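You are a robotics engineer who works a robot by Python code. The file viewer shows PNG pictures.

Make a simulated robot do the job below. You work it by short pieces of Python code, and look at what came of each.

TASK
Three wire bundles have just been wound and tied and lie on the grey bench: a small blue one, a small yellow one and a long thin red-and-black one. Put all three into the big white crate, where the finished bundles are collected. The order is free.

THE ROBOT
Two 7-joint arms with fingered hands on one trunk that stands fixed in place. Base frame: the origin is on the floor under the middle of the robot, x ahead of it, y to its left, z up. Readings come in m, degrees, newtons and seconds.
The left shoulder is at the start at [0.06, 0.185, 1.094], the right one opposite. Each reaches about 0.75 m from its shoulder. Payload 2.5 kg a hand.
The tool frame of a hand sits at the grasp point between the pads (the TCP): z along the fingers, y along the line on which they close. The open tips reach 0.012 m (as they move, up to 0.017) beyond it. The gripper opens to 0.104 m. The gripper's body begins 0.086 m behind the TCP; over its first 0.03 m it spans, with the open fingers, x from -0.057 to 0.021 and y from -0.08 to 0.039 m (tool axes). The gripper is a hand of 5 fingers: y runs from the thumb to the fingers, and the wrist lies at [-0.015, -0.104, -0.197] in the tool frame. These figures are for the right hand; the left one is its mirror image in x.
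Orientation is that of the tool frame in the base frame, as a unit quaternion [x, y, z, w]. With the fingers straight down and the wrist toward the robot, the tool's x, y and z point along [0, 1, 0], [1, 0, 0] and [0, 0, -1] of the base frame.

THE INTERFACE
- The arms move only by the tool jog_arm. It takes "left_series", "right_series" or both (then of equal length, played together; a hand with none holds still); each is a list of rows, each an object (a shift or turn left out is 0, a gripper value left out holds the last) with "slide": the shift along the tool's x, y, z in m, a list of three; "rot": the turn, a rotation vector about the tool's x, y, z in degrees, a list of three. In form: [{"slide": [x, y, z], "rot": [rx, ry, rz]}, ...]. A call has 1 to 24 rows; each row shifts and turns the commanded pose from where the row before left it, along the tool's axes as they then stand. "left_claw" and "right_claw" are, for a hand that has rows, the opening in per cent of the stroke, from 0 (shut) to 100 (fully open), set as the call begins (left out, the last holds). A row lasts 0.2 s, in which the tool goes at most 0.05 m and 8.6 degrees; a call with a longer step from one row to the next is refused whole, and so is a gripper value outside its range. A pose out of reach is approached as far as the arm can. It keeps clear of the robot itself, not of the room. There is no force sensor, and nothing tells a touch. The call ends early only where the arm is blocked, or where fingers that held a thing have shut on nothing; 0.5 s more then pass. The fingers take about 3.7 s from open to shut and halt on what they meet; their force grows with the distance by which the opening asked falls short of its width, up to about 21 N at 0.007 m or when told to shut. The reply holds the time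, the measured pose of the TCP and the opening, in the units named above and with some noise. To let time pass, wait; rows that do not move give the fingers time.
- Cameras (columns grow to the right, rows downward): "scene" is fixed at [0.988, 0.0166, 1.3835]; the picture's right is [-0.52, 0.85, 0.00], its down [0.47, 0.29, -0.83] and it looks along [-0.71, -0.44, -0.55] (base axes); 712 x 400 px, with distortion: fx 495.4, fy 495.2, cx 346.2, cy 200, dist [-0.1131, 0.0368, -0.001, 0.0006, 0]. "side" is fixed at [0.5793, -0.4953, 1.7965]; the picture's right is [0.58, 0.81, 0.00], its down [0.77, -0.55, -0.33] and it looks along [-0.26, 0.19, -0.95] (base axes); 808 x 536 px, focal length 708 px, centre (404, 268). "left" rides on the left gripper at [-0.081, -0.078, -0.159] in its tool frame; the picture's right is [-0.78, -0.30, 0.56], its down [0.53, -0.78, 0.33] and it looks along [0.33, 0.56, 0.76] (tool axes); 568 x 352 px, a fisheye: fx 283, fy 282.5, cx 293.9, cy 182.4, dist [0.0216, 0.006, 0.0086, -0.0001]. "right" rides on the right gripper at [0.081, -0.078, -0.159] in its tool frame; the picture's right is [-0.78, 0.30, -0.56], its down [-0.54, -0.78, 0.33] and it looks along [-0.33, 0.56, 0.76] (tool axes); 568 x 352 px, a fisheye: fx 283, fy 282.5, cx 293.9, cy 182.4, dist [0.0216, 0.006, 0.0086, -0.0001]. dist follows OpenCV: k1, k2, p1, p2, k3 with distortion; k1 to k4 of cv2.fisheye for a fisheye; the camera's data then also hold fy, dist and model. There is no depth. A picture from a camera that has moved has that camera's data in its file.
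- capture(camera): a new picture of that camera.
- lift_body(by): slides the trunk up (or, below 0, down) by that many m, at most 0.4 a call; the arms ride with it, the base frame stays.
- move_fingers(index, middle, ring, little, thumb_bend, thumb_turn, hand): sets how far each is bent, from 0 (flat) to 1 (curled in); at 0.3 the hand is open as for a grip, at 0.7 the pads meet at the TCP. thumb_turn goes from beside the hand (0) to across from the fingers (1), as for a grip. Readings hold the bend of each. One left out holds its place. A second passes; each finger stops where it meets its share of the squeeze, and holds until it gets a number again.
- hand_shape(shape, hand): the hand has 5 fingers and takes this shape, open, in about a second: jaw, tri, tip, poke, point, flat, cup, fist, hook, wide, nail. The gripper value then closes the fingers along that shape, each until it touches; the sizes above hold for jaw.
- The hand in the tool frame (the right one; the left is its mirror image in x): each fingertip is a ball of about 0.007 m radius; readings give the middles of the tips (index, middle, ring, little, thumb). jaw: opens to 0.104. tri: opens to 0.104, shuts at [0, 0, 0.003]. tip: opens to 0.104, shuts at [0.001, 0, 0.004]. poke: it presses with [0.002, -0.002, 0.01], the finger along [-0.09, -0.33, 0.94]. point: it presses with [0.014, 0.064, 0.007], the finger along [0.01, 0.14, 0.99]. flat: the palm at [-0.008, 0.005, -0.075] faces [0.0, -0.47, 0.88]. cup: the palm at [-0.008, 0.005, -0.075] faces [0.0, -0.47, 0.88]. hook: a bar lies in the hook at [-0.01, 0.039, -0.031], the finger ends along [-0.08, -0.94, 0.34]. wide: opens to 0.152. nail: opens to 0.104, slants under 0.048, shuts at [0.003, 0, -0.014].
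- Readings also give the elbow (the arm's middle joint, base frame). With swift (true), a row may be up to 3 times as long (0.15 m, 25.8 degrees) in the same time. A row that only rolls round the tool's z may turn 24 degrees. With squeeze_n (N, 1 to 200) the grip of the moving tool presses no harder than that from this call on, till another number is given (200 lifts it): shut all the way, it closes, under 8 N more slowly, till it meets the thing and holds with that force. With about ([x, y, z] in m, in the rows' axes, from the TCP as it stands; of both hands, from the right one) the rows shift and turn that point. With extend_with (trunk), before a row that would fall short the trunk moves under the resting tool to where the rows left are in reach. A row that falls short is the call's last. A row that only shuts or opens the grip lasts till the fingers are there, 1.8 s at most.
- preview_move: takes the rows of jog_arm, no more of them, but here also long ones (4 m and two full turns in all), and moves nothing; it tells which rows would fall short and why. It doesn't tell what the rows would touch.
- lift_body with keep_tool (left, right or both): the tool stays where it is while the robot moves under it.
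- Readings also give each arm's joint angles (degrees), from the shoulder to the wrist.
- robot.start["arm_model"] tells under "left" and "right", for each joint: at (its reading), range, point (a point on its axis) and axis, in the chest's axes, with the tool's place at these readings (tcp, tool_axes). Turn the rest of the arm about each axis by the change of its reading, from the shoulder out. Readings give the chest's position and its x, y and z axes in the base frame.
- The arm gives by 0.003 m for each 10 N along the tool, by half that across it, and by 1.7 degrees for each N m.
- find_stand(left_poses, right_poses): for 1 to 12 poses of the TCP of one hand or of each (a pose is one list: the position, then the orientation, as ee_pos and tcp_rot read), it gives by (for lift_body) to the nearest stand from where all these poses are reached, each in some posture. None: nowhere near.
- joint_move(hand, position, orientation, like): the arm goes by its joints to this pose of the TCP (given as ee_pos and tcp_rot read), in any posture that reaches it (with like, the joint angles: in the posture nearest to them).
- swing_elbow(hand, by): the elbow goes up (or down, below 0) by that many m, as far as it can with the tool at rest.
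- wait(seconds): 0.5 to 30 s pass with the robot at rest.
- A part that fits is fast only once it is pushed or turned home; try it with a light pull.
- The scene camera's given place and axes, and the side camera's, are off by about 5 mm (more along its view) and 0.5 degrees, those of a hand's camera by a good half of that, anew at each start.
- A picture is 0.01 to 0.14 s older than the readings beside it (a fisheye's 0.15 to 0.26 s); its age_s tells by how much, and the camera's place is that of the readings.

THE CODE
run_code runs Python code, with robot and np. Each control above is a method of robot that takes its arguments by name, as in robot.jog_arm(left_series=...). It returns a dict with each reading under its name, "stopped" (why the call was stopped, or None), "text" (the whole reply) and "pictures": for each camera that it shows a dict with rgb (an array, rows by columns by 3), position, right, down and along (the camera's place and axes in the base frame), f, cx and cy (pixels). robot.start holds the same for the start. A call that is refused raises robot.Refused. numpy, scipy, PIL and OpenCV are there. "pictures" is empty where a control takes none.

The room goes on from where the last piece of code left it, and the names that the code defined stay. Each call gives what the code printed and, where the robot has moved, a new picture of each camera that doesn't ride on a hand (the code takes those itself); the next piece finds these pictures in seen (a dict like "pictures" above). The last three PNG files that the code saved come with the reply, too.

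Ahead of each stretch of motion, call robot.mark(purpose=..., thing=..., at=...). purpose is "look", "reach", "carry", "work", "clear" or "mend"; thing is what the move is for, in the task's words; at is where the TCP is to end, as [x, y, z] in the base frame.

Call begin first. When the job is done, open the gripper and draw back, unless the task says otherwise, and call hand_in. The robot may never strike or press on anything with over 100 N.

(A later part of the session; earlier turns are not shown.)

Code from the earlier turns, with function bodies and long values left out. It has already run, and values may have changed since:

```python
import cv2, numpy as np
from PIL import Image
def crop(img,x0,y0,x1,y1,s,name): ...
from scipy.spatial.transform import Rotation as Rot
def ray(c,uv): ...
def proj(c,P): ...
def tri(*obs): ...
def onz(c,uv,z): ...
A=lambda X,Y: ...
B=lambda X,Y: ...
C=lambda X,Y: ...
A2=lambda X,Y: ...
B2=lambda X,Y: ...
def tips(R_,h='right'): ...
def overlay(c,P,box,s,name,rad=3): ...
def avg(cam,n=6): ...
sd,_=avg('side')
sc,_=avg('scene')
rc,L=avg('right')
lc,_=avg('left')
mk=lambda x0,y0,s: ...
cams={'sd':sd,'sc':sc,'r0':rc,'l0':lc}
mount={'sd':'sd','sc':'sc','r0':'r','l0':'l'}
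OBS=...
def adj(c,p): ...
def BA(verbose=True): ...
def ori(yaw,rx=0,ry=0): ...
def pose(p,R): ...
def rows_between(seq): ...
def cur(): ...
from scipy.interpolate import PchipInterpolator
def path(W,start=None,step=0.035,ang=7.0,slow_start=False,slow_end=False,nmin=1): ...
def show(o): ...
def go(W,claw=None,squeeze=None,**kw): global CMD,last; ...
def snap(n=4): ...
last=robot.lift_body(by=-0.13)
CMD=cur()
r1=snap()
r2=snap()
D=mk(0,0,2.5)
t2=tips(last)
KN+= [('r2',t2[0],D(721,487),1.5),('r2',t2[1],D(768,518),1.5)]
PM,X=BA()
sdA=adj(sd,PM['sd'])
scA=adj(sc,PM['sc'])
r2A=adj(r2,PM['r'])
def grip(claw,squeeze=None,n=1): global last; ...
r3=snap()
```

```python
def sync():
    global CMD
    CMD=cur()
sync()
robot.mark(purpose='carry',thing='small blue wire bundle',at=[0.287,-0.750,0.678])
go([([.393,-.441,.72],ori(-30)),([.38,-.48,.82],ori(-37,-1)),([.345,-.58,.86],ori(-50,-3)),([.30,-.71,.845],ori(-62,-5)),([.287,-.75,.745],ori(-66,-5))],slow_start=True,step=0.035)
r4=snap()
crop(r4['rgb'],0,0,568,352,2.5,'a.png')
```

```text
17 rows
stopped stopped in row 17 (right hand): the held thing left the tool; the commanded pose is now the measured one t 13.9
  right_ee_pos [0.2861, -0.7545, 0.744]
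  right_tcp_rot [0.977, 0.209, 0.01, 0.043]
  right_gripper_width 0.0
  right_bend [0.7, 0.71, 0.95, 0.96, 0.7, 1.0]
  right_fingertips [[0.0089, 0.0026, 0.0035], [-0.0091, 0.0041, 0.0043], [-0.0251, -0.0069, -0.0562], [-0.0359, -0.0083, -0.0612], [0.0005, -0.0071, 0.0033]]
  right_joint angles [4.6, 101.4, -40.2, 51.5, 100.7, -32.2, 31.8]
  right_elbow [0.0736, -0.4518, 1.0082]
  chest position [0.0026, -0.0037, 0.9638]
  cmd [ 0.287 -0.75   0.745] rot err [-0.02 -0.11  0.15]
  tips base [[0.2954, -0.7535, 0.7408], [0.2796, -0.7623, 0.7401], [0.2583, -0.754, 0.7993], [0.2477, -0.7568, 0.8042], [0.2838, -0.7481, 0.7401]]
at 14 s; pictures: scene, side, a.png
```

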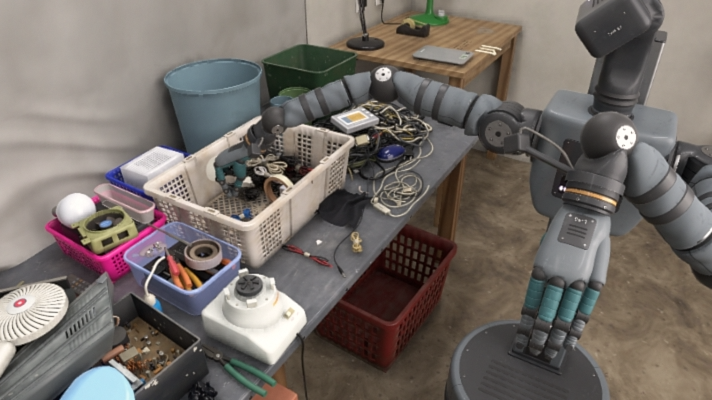

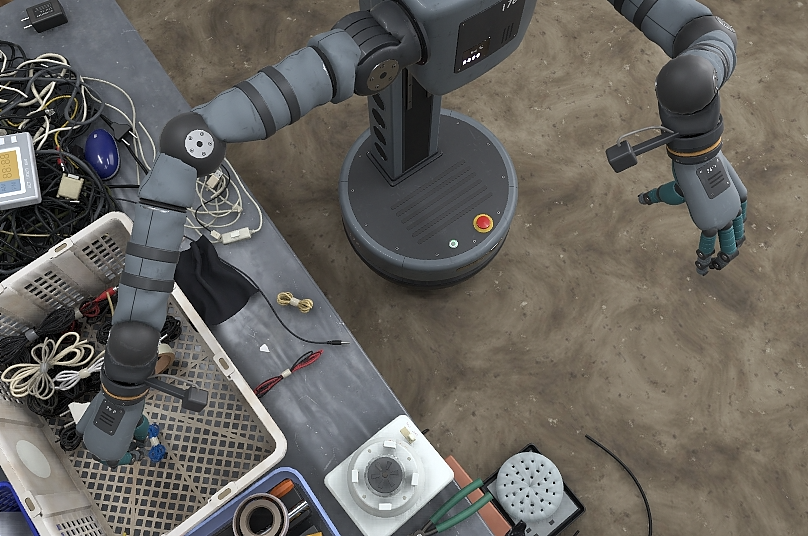

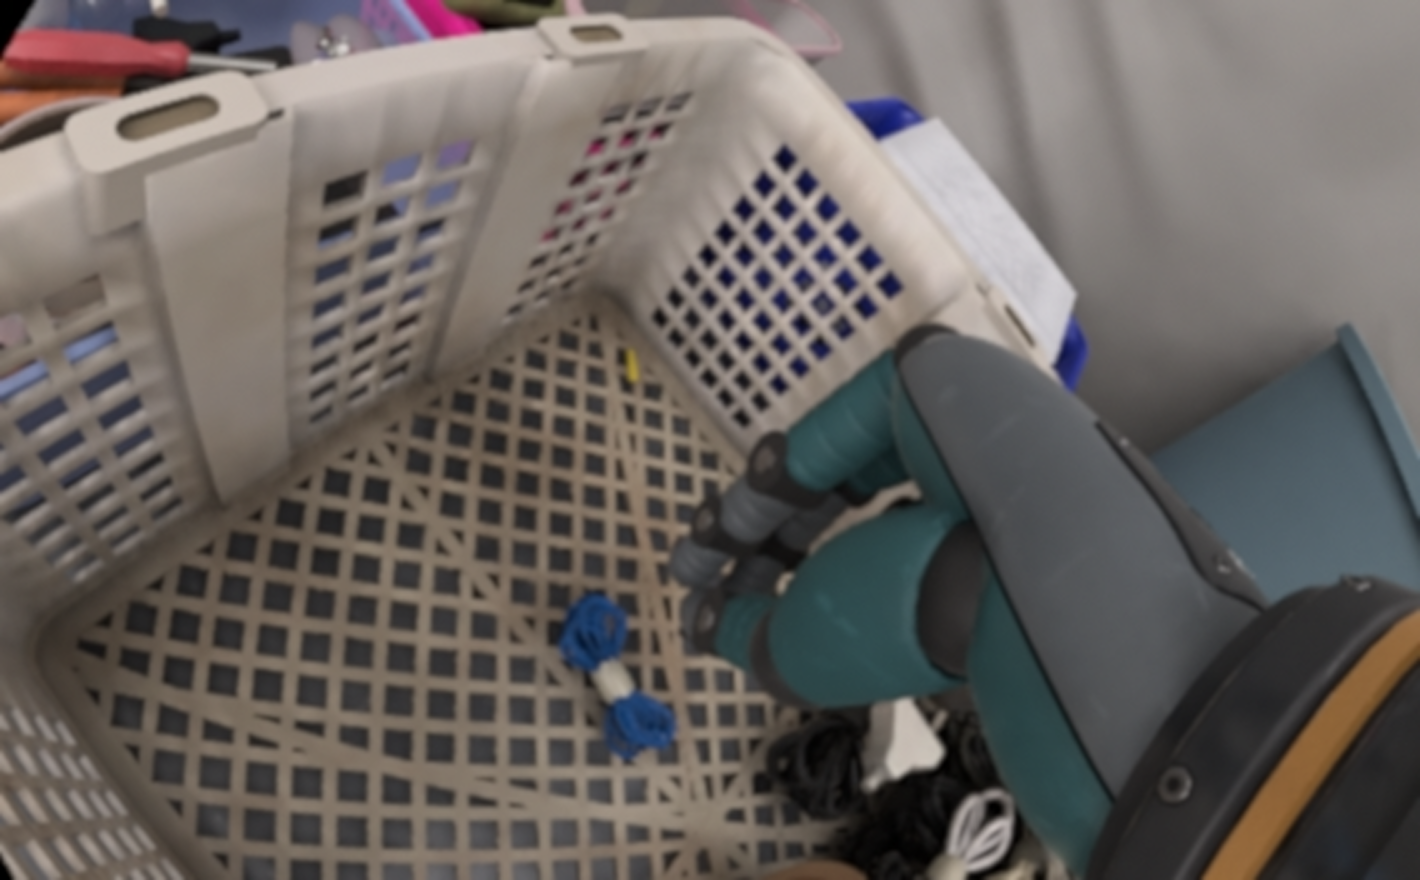

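```python
ct={'position':np.array([.081,-.078,-.159]),'f':283.,'fy':282.5,'cx':293.9,'cy':182.4,'dist':rc['dist'],'model':'fisheye'}
p,Rr=cur()
for k in ['right','down','along']: ct[k]=Rr.inv().apply(r4[k])
print(Rr.inv().apply(r4['position']-p)); ct['position']=Rr.inv().apply(r4['position']-p)
ct=adj(ct,PM['r'])
def onx(uv,x):
    o,d=ray(ct,uv);return (o+d*(x-o[0])/d[0]).round(4)
E=mk(220,140,6)
print('DIP',onx(E(390,335),.0175),'PIP',onx(E(528,190),.019),'thumbIP',onx(E(360,740),.009),onx(E(360,740),.011),'tie',onx(E(395,610),-.0004),'lobe',onx(E(260,532),.0185))
r4A=adj(r4,PM['r'])
print('blue now',tri((r4A,D(612,682)),(adj(seen['scene'],PM['sc']),(241,217))))
print('slot',tri((r4A,D(168,116)),(sdA,OBS['slot_front']['sd']),(scA,OBS['slot_front']['sc'])),X['slot_front'])
sd2,_=avg('side',8);sc2,_=avg('scene',8)
crop(sc2['rgb'],190,120,310,240,8,'a.png')
crop(sd2['rgb'],245,275,365,405,8,'b.png')
crop(r4['rgb'],210,160,370,320,6,'c.png')
```

```text
[ 0.08206272 -0.07970354 -0.16002408]
DIP [ 0.0175  0.0186 -0.0088] PIP [ 0.019   0.0274 -0.0328] thumbIP [ 0.009  -0.0284 -0.019 ] [ 0.011  -0.0298 -0.023 ] tie [-0.0004 -0.0049  0.0029] lobe [ 0.0185 -0.0051  0.0027]
blue now (array([ 0.2729, -0.7463,  0.6661]), [0.0004, 0.0004])
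slot (array([ 0.4231, -0.6734,  0.802 ]), [0.0007, 0.001, 0.001]) [ 0.4240116  -0.67231961  0.80389259]
at 14 s; pictures: a.png, b.png, c.png
```

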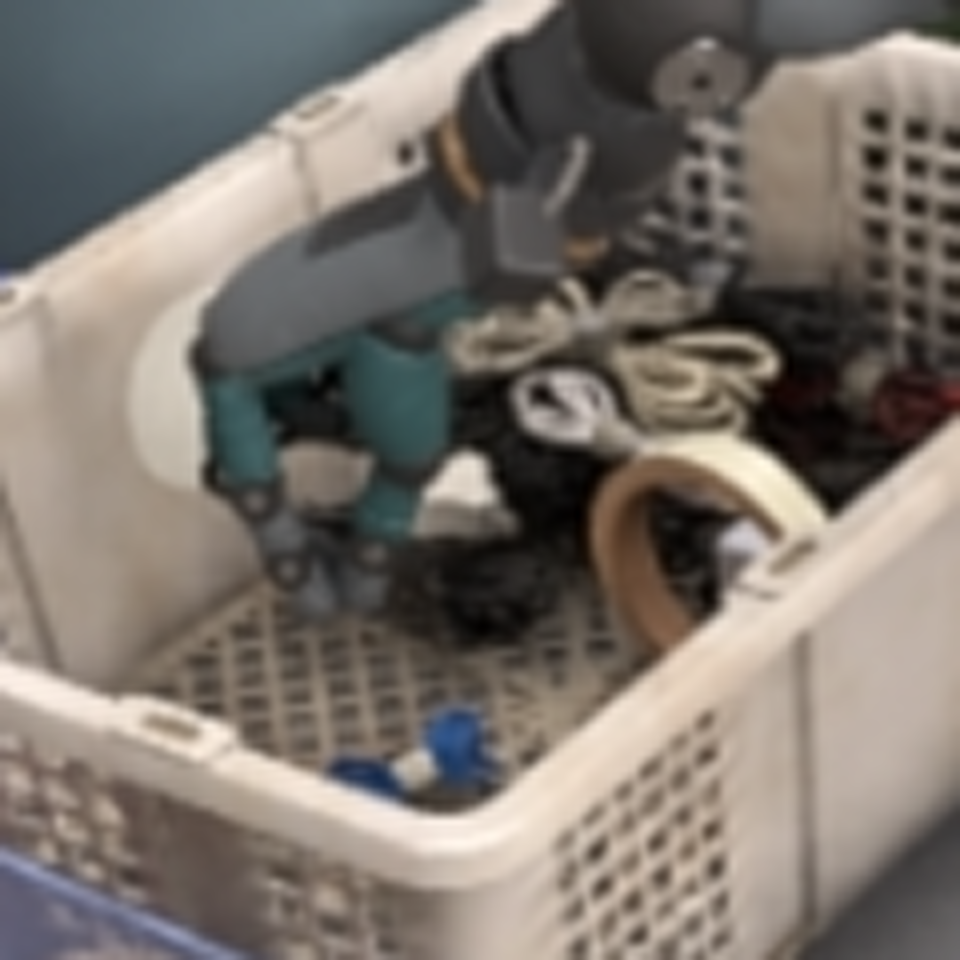

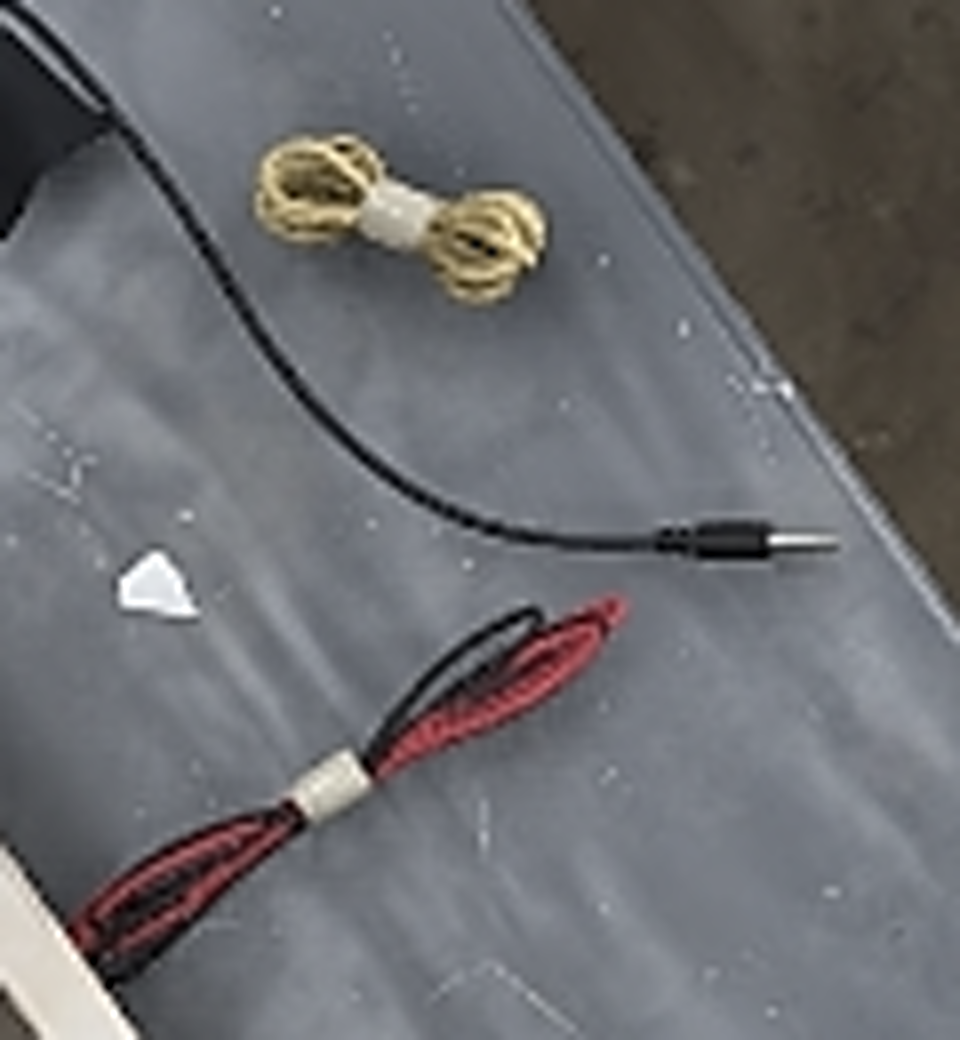

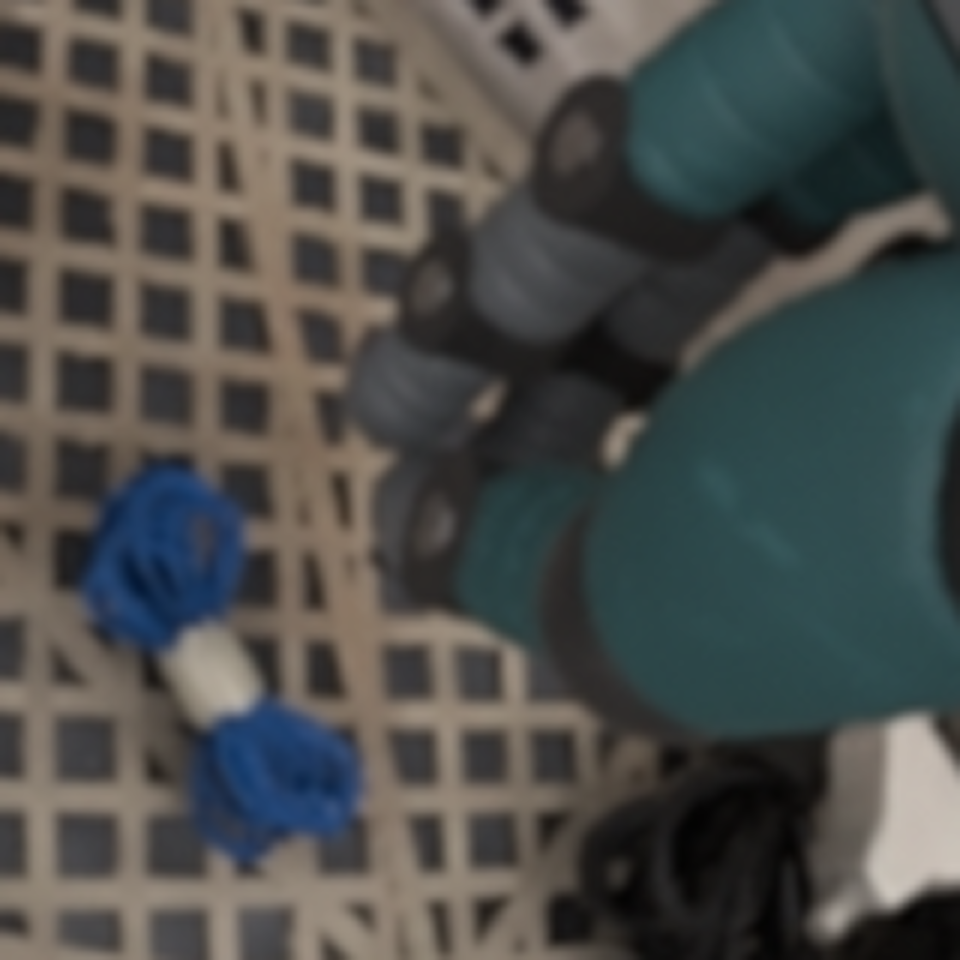

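```python
def rect(c,z,x0,x1,y0,y1,res=0.0005):
    xs=np.arange(x0,x1,res);ys=np.arange(y1,y0,-res)
    G=np.stack(np.meshgrid(xs,ys),-1).reshape(-1,2)
    uv=proj(c,np.c_[G,np.full(len(G),z)]).astype(np.float32).reshape(len(ys),len(xs),2)
    return cv2.remap(c['rgb'],uv[...,0],uv[...,1],cv2.INTER_CUBIC)
V={'sd':adj(sd2,PM['sd']),'sc':adj(sc2,PM['sc']),'r0':adj(rc,PM['r']),'r1':adj(r1,PM['r']),'r2':r2A,'r3':adj(r3,PM['r'])}
ims=[np.clip((rect(c,.655,.26,.48,-.58,-.39).astype(float)-50)*2.5,0,255).astype(np.uint8) for c in V.values()]
Image.fromarray(np.vstack([np.hstack(ims[:3]),np.hstack(ims[3:])])).save('a.png')
def hp(im):
    g=im.astype(np.float32).mean(2);return cv2.GaussianBlur(g,(0,0),2.5)-cv2.GaussianBlur(g,(0,0),8)
for a,b,box in [('sd','r2',(.325,.36,-.44,-.41)),('sd','sc',(.32,.44,-.55,-.48)),('sd','sc',(.225,.26,-.545,-.51)),('r0','sc',(.225,.26,-.545,-.51)),('sd','r2',(.42,.455,-.47,-.415)),('sd','r3',(.42,.455,-.445,-.41))]:
    zs=np.arange(.645,.668,.001);sco=[]
    for z in zs:
        u=hp(rect(V[a],z,*box));v=hp(rect(V[b],z,*box));sco.append(np.corrcoef(u.ravel(),v.ravel())[0,1])
    print(a,b,zs[np.argmax(sco)].round(3),np.max(sco).round(2))
```

```text
sd r2 0.668 0.05
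sd sc 0.665 0.05
sd sc 0.657 0.84
r0 sc 0.657 0.82
sd r2 0.668 0.3
sd r3 0.667 0.23
at 14 s; pictures: a.png
```

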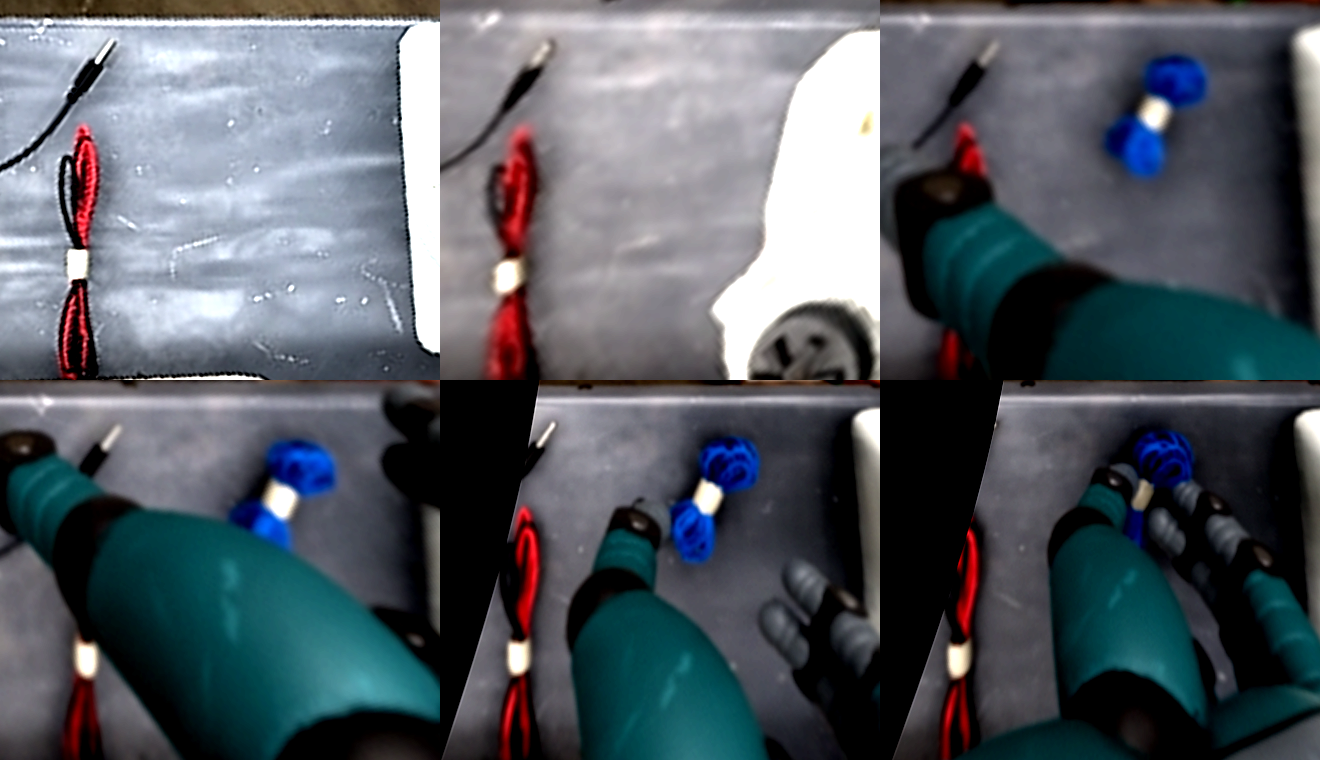

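```python
sync()
robot.mark(purpose='reach',thing='small yellow wire bundle',at=[0.208,-0.446,0.666])
go([([.28,-.72,.825],ori(-64,-5)),([.25,-.585,.855],ori(-59,-4)),([.217,-.475,.805],ori(-55,-2)),([.2084,-.4456,.705],ori(-54,-2))],claw=38,slow_end=True)
r5=snap()
r5A=adj(r5,PM['r'])
overlay(r5A,np.vstack([tips(last),X['yellow'],X['red'],X['jacktip'],X['redtip']]),(0,0,568,352),2.5,'a.png',2);
overlay(r5A,np.vstack([tips(last),X['yellow']]),(200,160,360,310),6,'b.png',2);
```

```text
15 rows
stopped None t 16.9
  right_ee_pos [0.2103, -0.4556, 0.7692]
  right_tcp_rot [0.952, 0.306, 0.006, 0.017]
  right_gripper_width 0.0379
  right_bend [0.54, 0.55, 0.95, 0.96, 0.55, 1.0]
  right_fingertips [[0.0091, 0.0264, 0.0042], [-0.0092, 0.0261, 0.0038], [-0.0251, -0.0069, -0.0562], [-0.0359, -0.0083, -0.0612], [-0.0009, -0.0273, 0.0033]]
  right_joint angles [60.1, 139.4, -79.4, 144.3, 52.5, -53.1, 82.9]
  right_elbow [-0.1069, -0.3758, 1.0618]
  chest position [0.0015, -0.0024, 0.965]
  cmd [ 0.2084 -0.4456  0.705 ] rot err [-0.02 -0.09 -0.36]
  tips base [[0.2332, -0.4719, 0.766], [0.2181, -0.4823, 0.7663], [0.1847, -0.463, 0.8251], [0.175, -0.468, 0.83], [0.1937, -0.434, 0.7649]]
at 17 s; pictures: scene, side, a.png, b.png
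```

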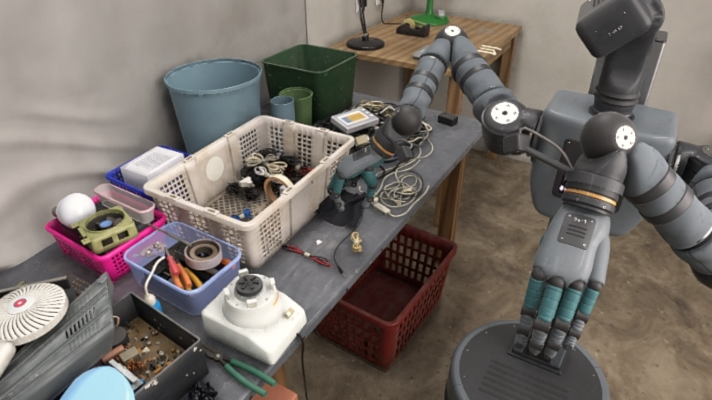

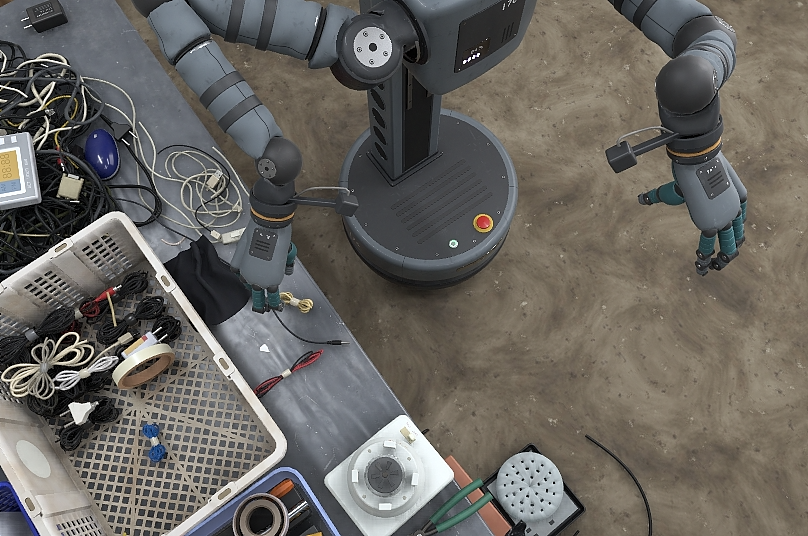

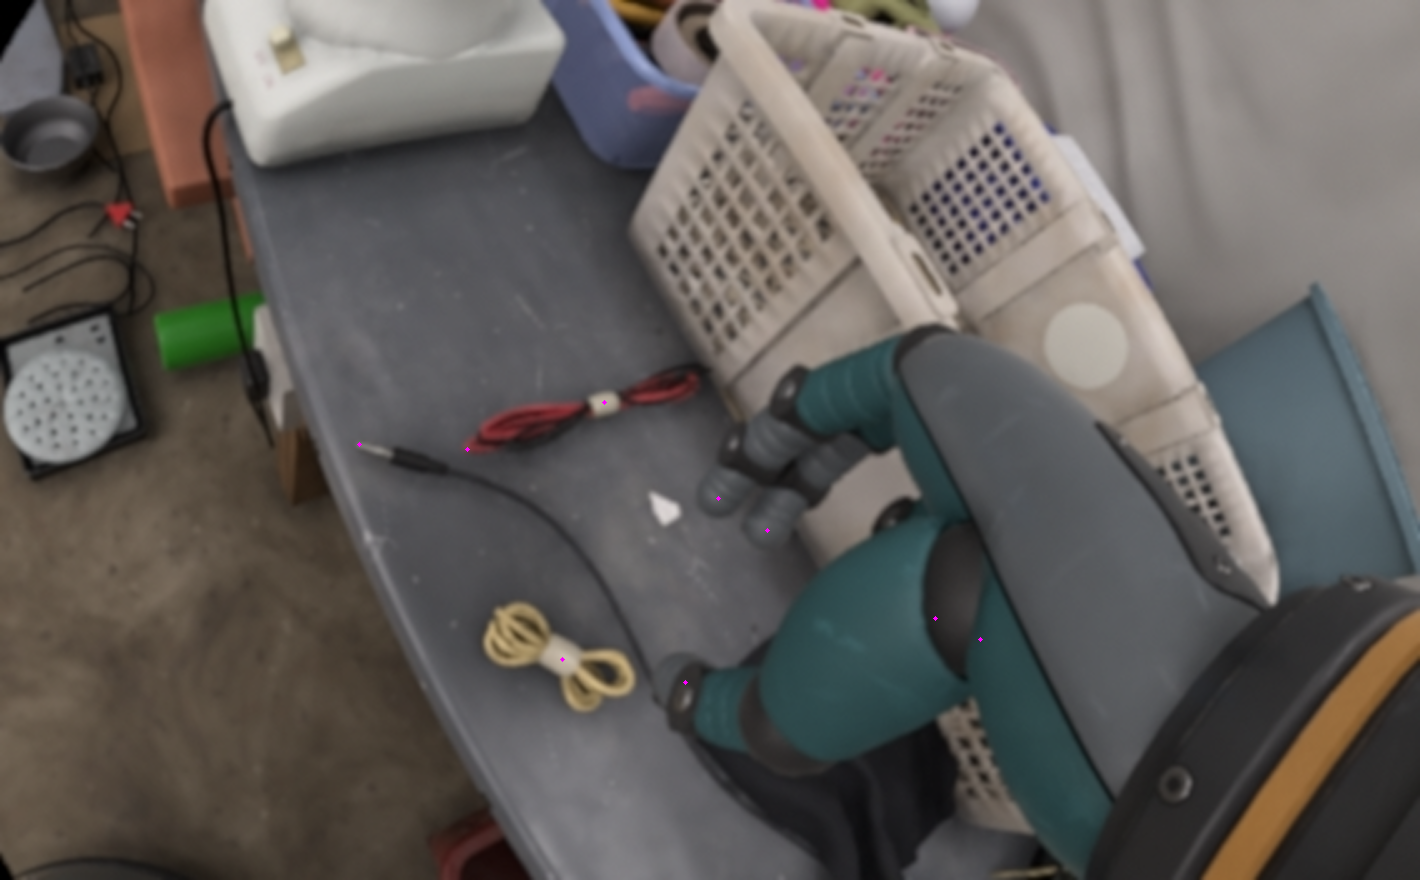

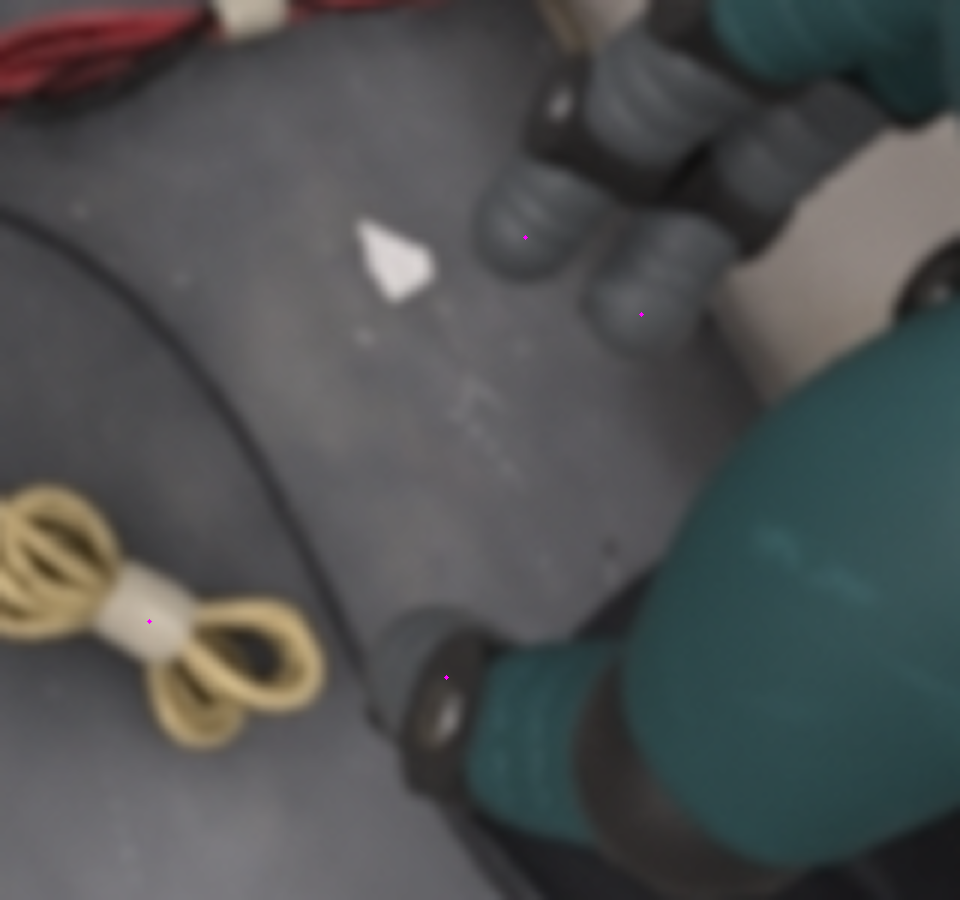

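```python
print(last['text'])
sync()
def prev(W,start=None,**kw):
    seq=path(W,start=start,**kw)
    if start is not None: seq=[CMD]+seq
    o=robot.preview_move(right_series=rows_between(seq));print(len(seq)-1,o['text'].split('\nright fingertips')[0])
    sh=np.array([.06,-.187,.965])
    print('  wrist dist',[round(float(np.linalg.norm(p+R.apply([-.015,-.104,-.197])-sh)),3) for p,R in seq])
GY=(np.array([.2084,-.4456,.6665]),ori(-54,-2))
prev([([.2084,-.4456,.705],ori(-54,-2)),GY],slow_end=True)
WY=[([.215,-.452,.72],ori(-54,-2)),([.25,-.50,.82],ori(-55,-2)),([.29,-.59,.85],ori(-57,-3)),([.33,-.705,.82],ori(-61,-4)),([.337,-.725,.74],ori(-62,-4)),([.337,-.725,.675],ori(-62,-4))]
prev(WY,start=GY,slow_start=True,slow_end=True,step=.04)
```

```text
time: 16.9
left_ee_pos: [0.5089, -0.0046, 0.9384]
left_tcp_rot: [0.707, 0.707, -0.001, -0.002]
left_gripper_width: 0.1036
left_shape: jaw
left_bend: [0.3, 0.3, 0.3, 0.3, 0.3, 0.97]
left_fingertips: [[-0.0051, 0.0581, 0.0032], [0.0108, 0.0595, 0.0031], [0.0292, 0.0597, 0.0001], [0.0425, 0.0564, -0.018], [0.0, -0.0592, 0.002]]
left_joint angles: [89.5, 5.7, -49.5, 82.7, 44.2, -112.9, 53.3]
left_elbow: [0.3313, 0.1978, 0.9752]
right_ee_pos: [0.2103, -0.4556, 0.7692]
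right_tcp_rot: [0.952, 0.306, 0.006, 0.017]
right_gripper_width: 0.0379
right_shape: tri
right_bend: [0.54, 0.55, 0.95, 0.96, 0.55, 1.0]
right_fingertips: [[0.0091, 0.0264, 0.0042], [-0.0092, 0.0261, 0.0038], [-0.0251, -0.0069, -0.0562], [-0.0359, -0.0083, -0.0612], [-0.0009, -0.0273, 0.0033]]
right_joint angles: [60.1, 139.4, -79.4, 144.3, 52.5, -53.1, 82.9]
right_elbow: [-0.1069, -0.3758, 1.0618]
right hand out of reach, approached as far as the arm can: row 12 (row 12: joint 4 at its end (1 is at the shoulder); short by 0.012 m and 0.0 degrees)
right joints allow a turn about the tool's z of: [0.0, -30.0]
trunk travel left (down, up): [-0.52, 0.33]
chest position: [0.0015, -0.0024, 0.965]
chest axes: [[1.0, 0.0, -0.0023], [0.0, 1.0, 0.0018], [0.0023, -0.0018, 1.0]]
5 right hand would fall short: row 1 (row 1: joint 4 at its end (1 is at the shoulder); short by 0.011 m and 0.0 degrees; another posture of the arm reaches the last pose; with extend_with the robot looks for a place from which the rows are in reach)
  wrist dist [0.201, 0.197, 0.202, 0.21, 0.215, 0.218]
19 every row is in reach
  wrist dist [0.201, 0.218, 0.215, 0.211, 0.207, 0.211, 0.227, 0.254, 0.289, 0.326, 0.362, 0.397, 0.431, 0.463, 0.48, 0.488, 0.491, 0.495, 0.497, 0.498]
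at 17 s; pictures: scene, side
```

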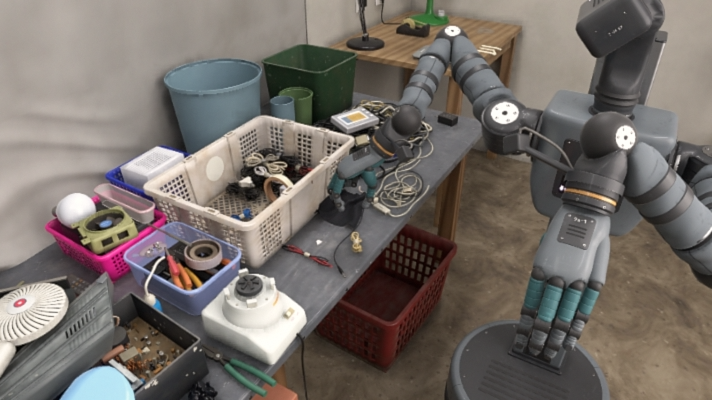

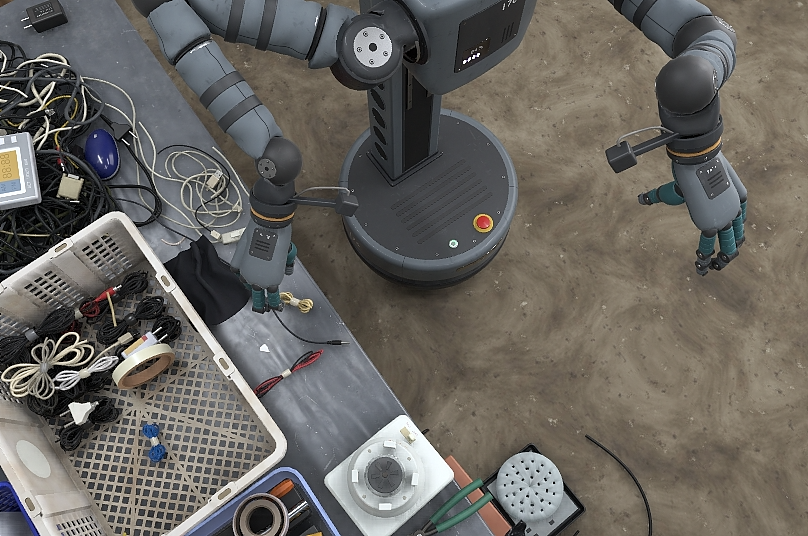

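```python
def cmdtips(rows=None):
    o=robot.preview_move(right_series=rows or [{'slide':[0,0,0]}])
    return np.array(o['right fingertips at the last pose, as now bent (base frame)'])
print((cmdtips()-tips(last)).round(4))
print('yellow',tri((r5A,D(561,656)),(sdA,OBS['yellow']['sd']),(scA,OBS['yellow']['sc'])))
print('cable',[onz(r5A,D(*p),.657) for p in [(590,568),(617,610),(640,655)]])
prev([([.2095,-.452,.74],ori(-54,1)),([.2084,-.4456,.70],ori(-54,0)),GY],slow_end=True,step=.03)
```

```text
[[ 0.0018 -0.0001 -0.005 ]
 [ 0.0009  0.0003 -0.0053]
 [ 0.0013  0.     -0.0051]
 [ 0.001   0.     -0.004 ]
 [ 0.0013  0.001  -0.0039]]
yellow (array([ 0.2092, -0.4453,  0.6688]), [0.0003, 0.0011, 0.0012])
cable [array([ 0.2355, -0.4802,  0.657 ]), array([ 0.2144, -0.4824,  0.657 ]), array([ 0.1929, -0.4819,  0.657 ])]
5 every row is in reach
  wrist dist [0.201, 0.209, 0.208, 0.212, 0.216, 0.218]
at 17 s; pictures: scene, side
```

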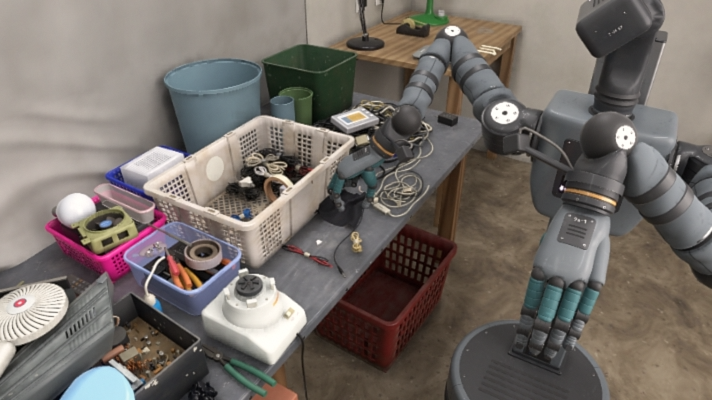

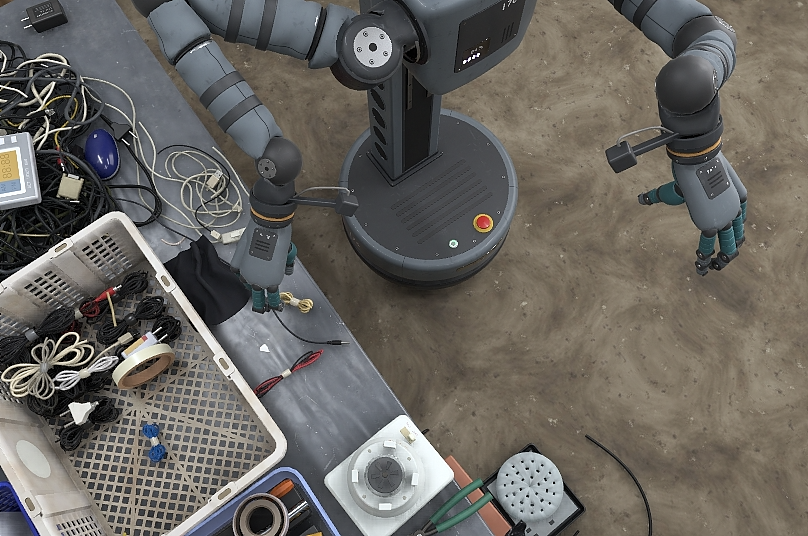

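```python
CMD=(CMD[0]+np.array([.0013,.0002,-.0047]),CMD[1])
gy=np.array([.2090,-.4453,.6665])
go([([.2095,-.452,.74],ori(-54,1)),([.209,-.4455,.705],ori(-54,0)),(gy+[0,0,.012],ori(-54,-2))],claw=33,slow_end=True,step=.03)
err=np.array(last['right_ee_pos'])-CMD[0];print('err',err.round(4))
assert np.linalg.norm(err)<0.007
go([(gy-err*[1,1,.7],ori(-54,-2))],step=.007)
r6=snap()
grip(0,3)
r7=snap()
a=overlay(adj(r6,PM['r']),[],(220,150,340,300),6,None,2)
b=overlay(adj(r7,PM['r']),tips(last),(220,150,340,300),6,None,2)
Image.fromarray(np.hstack([a,b])).save('a.png')
```

```text
5 rows
stopped None t 18.2
  right_ee_pos [0.2088, -0.4454, 0.6804]
  right_tcp_rot [0.95, 0.31, 0.008, 0.015]
  right_gripper_width 0.0342
  right_bend [0.57, 0.57, 0.95, 0.96, 0.57, 1.0]
  right_fingertips [[0.0093, 0.024, 0.0044], [-0.0096, 0.024, 0.0036], [-0.0251, -0.0069, -0.0562], [-0.0359, -0.0083, -0.0612], [-0.0004, -0.0248, 0.0032]]
  right_joint angles [65.3, 126.9, -106.1, 141.4, 21.5, -53.7, 101.1]
  right_elbow [-0.0779, -0.4125, 1.0224]
  chest position [0.0015, -0.0025, 0.965]
  cmd [ 0.209  -0.4453  0.6785] rot err [ 0.26 -0.23  0.15]
  tips base [[0.2306, -0.4594, 0.6769], [0.2153, -0.4705, 0.6775], [0.1831, -0.4533, 0.7362], [0.1734, -0.4584, 0.7411], [0.1939, -0.4257, 0.6764]]
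err [-0.0002 -0.0001  0.0019]
2 rows
stopped None t 19.0
  right_ee_pos [0.2079, -0.4451, 0.6656]
  right_tcp_rot [0.95, 0.311, 0.007, 0.014]
  right_gripper_width 0.0342
  right_bend [0.57, 0.57, 0.95, 0.96, 0.57, 1.0]
  right_fingertips [[0.0093, 0.024, 0.0044], [-0.0096, 0.024, 0.0036], [-0.0251, -0.0069, -0.0562], [-0.0359, -0.0083, -0.0612], [-0.0004, -0.0248, 0.0032]]
  right_joint angles [66.4, 124.8, -110.2, 139.8, 17.5, -53.5, 103.7]
  right_elbow [-0.0702, -0.4194, 1.0151]
  chest position [0.0015, -0.0025, 0.965]
  cmd [ 0.2092 -0.4452  0.6652] rot err [ 0.34 -0.08  0.26]
  tips base [[0.2297, -0.459, 0.662], [0.2144, -0.4702, 0.6627], [0.1823, -0.4531, 0.7214], [0.1727, -0.4583, 0.7263], [0.193, -0.4254, 0.6616]]
stopped None t 20.6
  right_ee_pos [0.2081, -0.4451, 0.6651]
  right_tcp_rot [0.95, 0.31, 0.007, 0.014]
  right_gripper_width 0.009
  right_bend [0.68, 0.66, 0.97, 0.99, 0.66, 1.0]
  right_fingertips [[0.0102, 0.0093, 0.0037], [-0.009, 0.0134, 0.0045], [-0.0253, -0.0067, -0.0589], [-0.0362, -0.0077, -0.0653], [0.0004, -0.0155, 0.0031]]
  right_joint angles [66.4, 124.6, -110.2, 139.7, 17.5, -53.6, 103.8]
  right_elbow [-0.0683, -0.4187, 1.0132]
  chest position [0.0016, -0.0025, 0.965]
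  cmd [ 0.2092 -0.4452  0.6652] rot err [ 0.34 -0.08  0.15]
  tips base [[0.2219, -0.4467, 0.6617], [0.2088, -0.4613, 0.661], [0.1824, -0.4533, 0.7236], [0.1729, -0.4588, 0.73], [0.1994, -0.4324, 0.6615]]
at 21 s; pictures: scene, side, a.png
```

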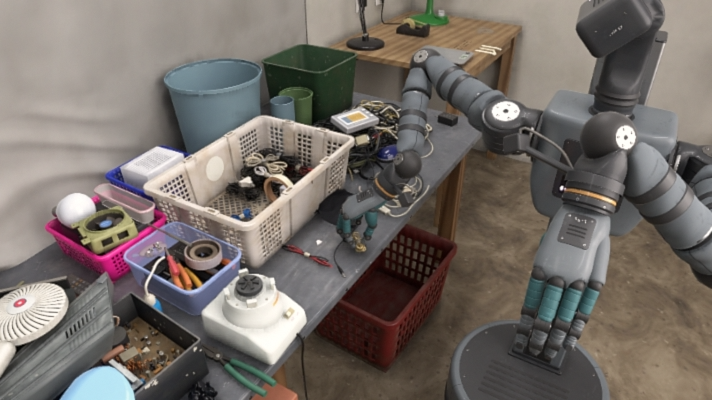

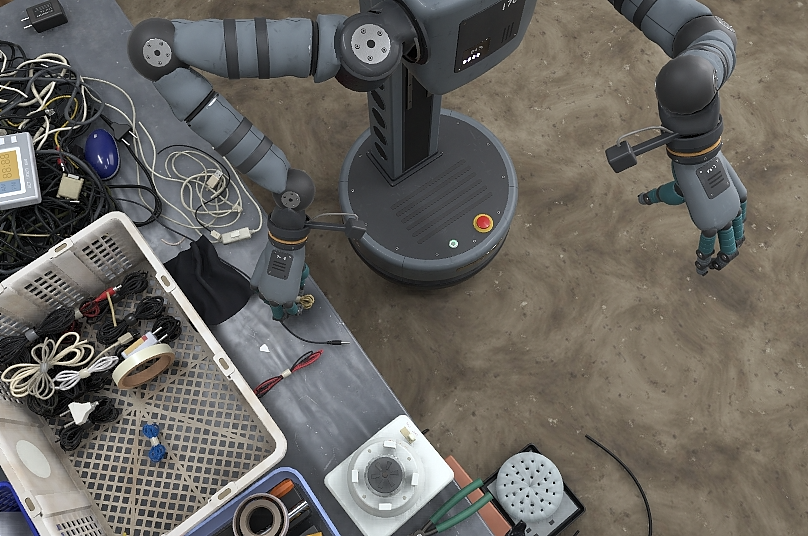

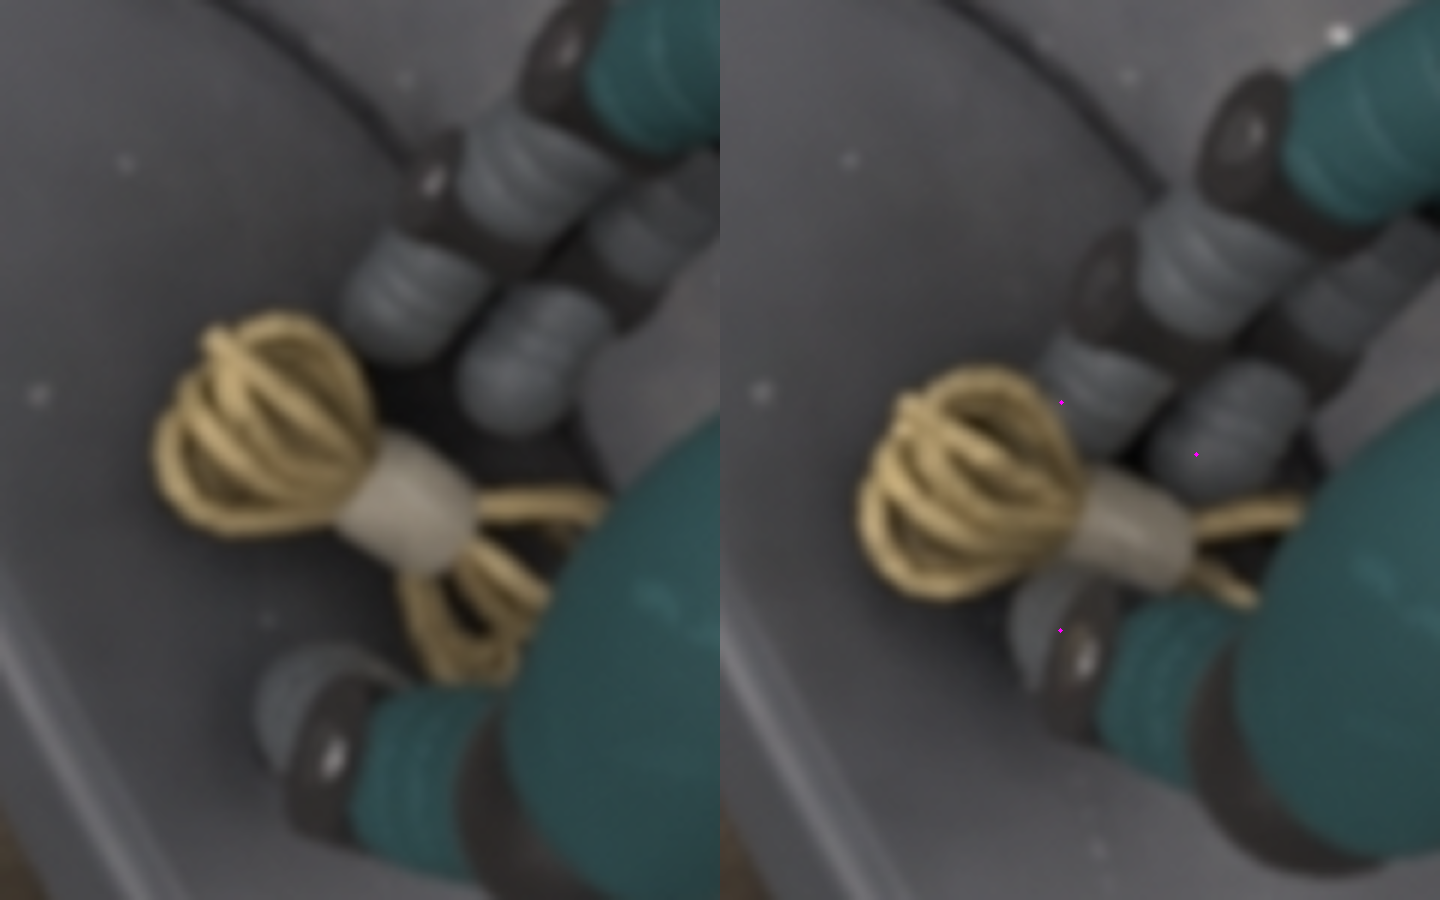

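```python
sd3,_=avg('side',6);sc3,_=avg('scene',6);l3,_=avg('left',1)
def camax(c): return np.array([c['position'],c['position']-0.03*c['along'],c['position']+.015*c['right'],c['position']-.015*c['right'],c['position']+.015*c['down'],c['position']-.015*c['down']])
out=[]
for c,h,m in [(sc,lc,'sc'),(sd,lc,'sd'),(sc3,l3,'sc'),(sd3,r7,'sd')]:
    cA=adj(c,PM[m]);u,v=proj(cA,h['position'])[0].astype(int);v=max(v,30)
    out.append(overlay(cA,camax(h),(u-35,v-30,u+35,v+30),9,None,3))
Image.fromarray(np.vstack([np.hstack(out[:2]),np.hstack(out[2:])])).save('a.png')
```

```text
at 21 s; pictures: a.png
```

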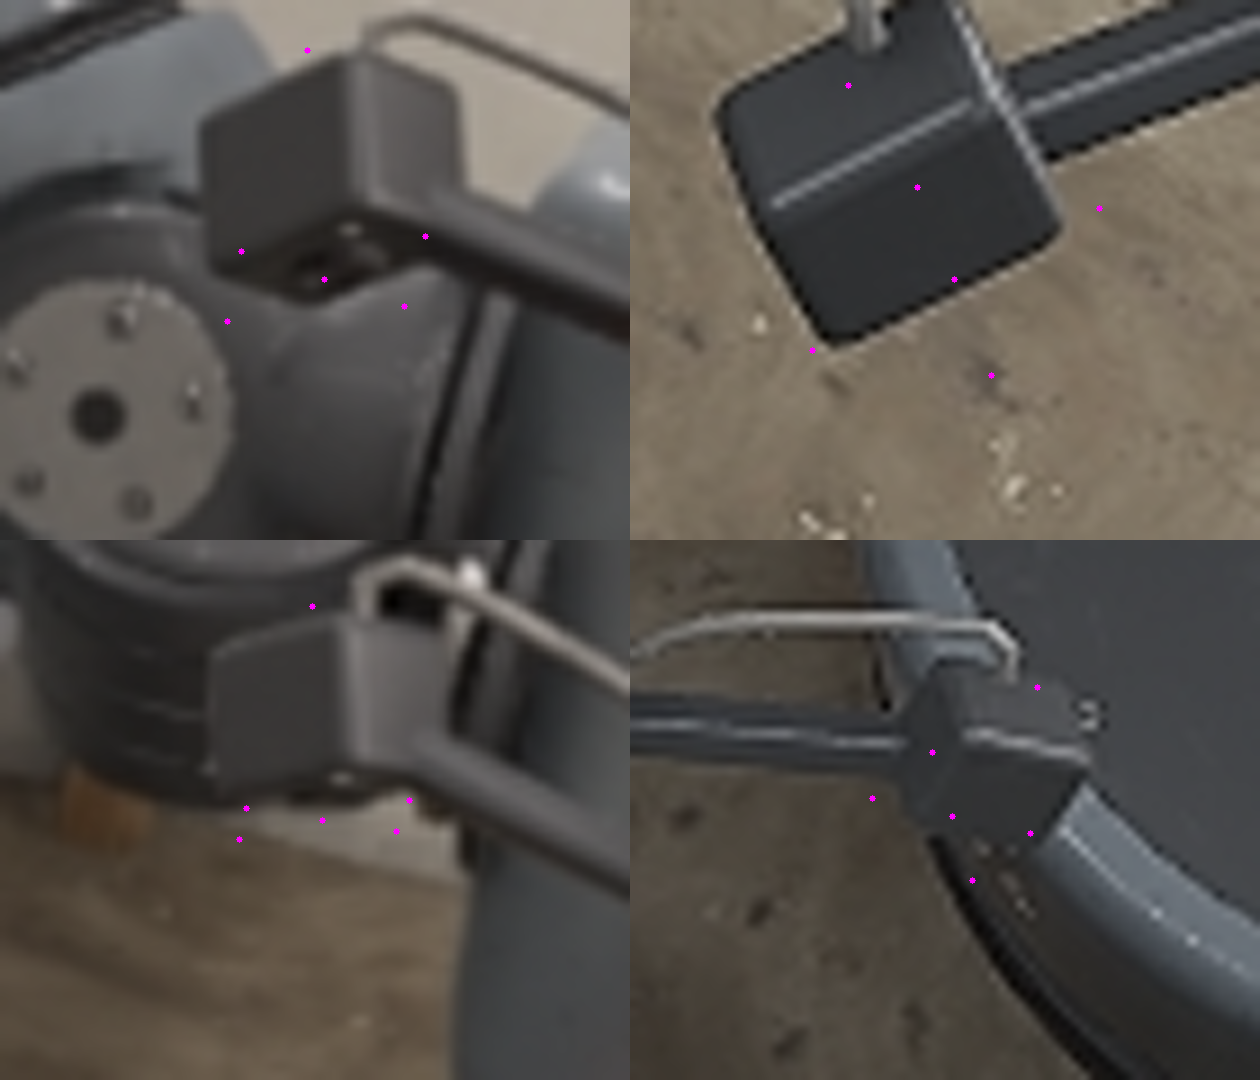

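```python
PY=(np.array([.337,-.728,.672]),ori(-62,-3,2))
W1=[([.2115,-.449,.69],ori(-54,-2)),([.216,-.455,.715],ori(-54,-2))]
W2=[([.25,-.50,.82],ori(-55,-2)),([.29,-.59,.845],ori(-57,-2,1)),([.33,-.71,.815],ori(-61,-3,2)),([.337,-.728,.74],PY[1]),PY]
prev(W1+W2,slow_start=True,slow_end=True,step=.04)
robot.mark(purpose='carry',thing='small yellow wire bundle',at=PY[0].tolist())
go(W1,slow_start=True)
r8=snap()
a=overlay(adj(r7,PM['r']),[],(220,150,340,300),6,None,2)
b=overlay(adj(r8,PM['r']),[],(220,150,340,300),6,None,2)
Image.fromarray(np.hstack([a,b])).save('a.png')
```

```text
18 every row is in reach
  wrist dist [0.219, 0.216, 0.213, 0.211, 0.216, 0.23, 0.255, 0.291, 0.329, 0.367, 0.402, 0.436, 0.469, 0.487, 0.494, 0.498, 0.501, 0.504, 0.505]
4 rows
stopped None t 21.9
  right_ee_pos [0.2145, -0.4574, 0.7155]
  right_tcp_rot [0.95, 0.31, 0.007, 0.014]
  right_gripper_width 0.0084
  right_bend [0.68, 0.66, 0.98, 0.99, 0.66, 1.0]
  right_fingertips [[0.0102, 0.0093, 0.0037], [-0.0076, 0.0118, 0.0043], [-0.0253, -0.0062, -0.0601], [-0.0369, -0.0064, -0.0659], [0.0004, -0.0155, 0.0031]]
  right_joint angles [63.0, 131.3, -94.4, 141.4, 35.3, -52.4, 92.0]
  right_elbow [-0.0866, -0.4018, 1.037]
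  chest position [0.0026, -0.0008, 0.9667]
  cmd [ 0.216 -0.455  0.715] rot err [ 0.34 -0.08  0.15]
  tips base [[0.2283, -0.459, 0.7121], [0.2154, -0.4715, 0.7115], [0.1891, -0.466, 0.7753], [0.1795, -0.4725, 0.781], [0.2058, -0.4447, 0.7119]]
at 22 s; pictures: scene, side, a.png
```

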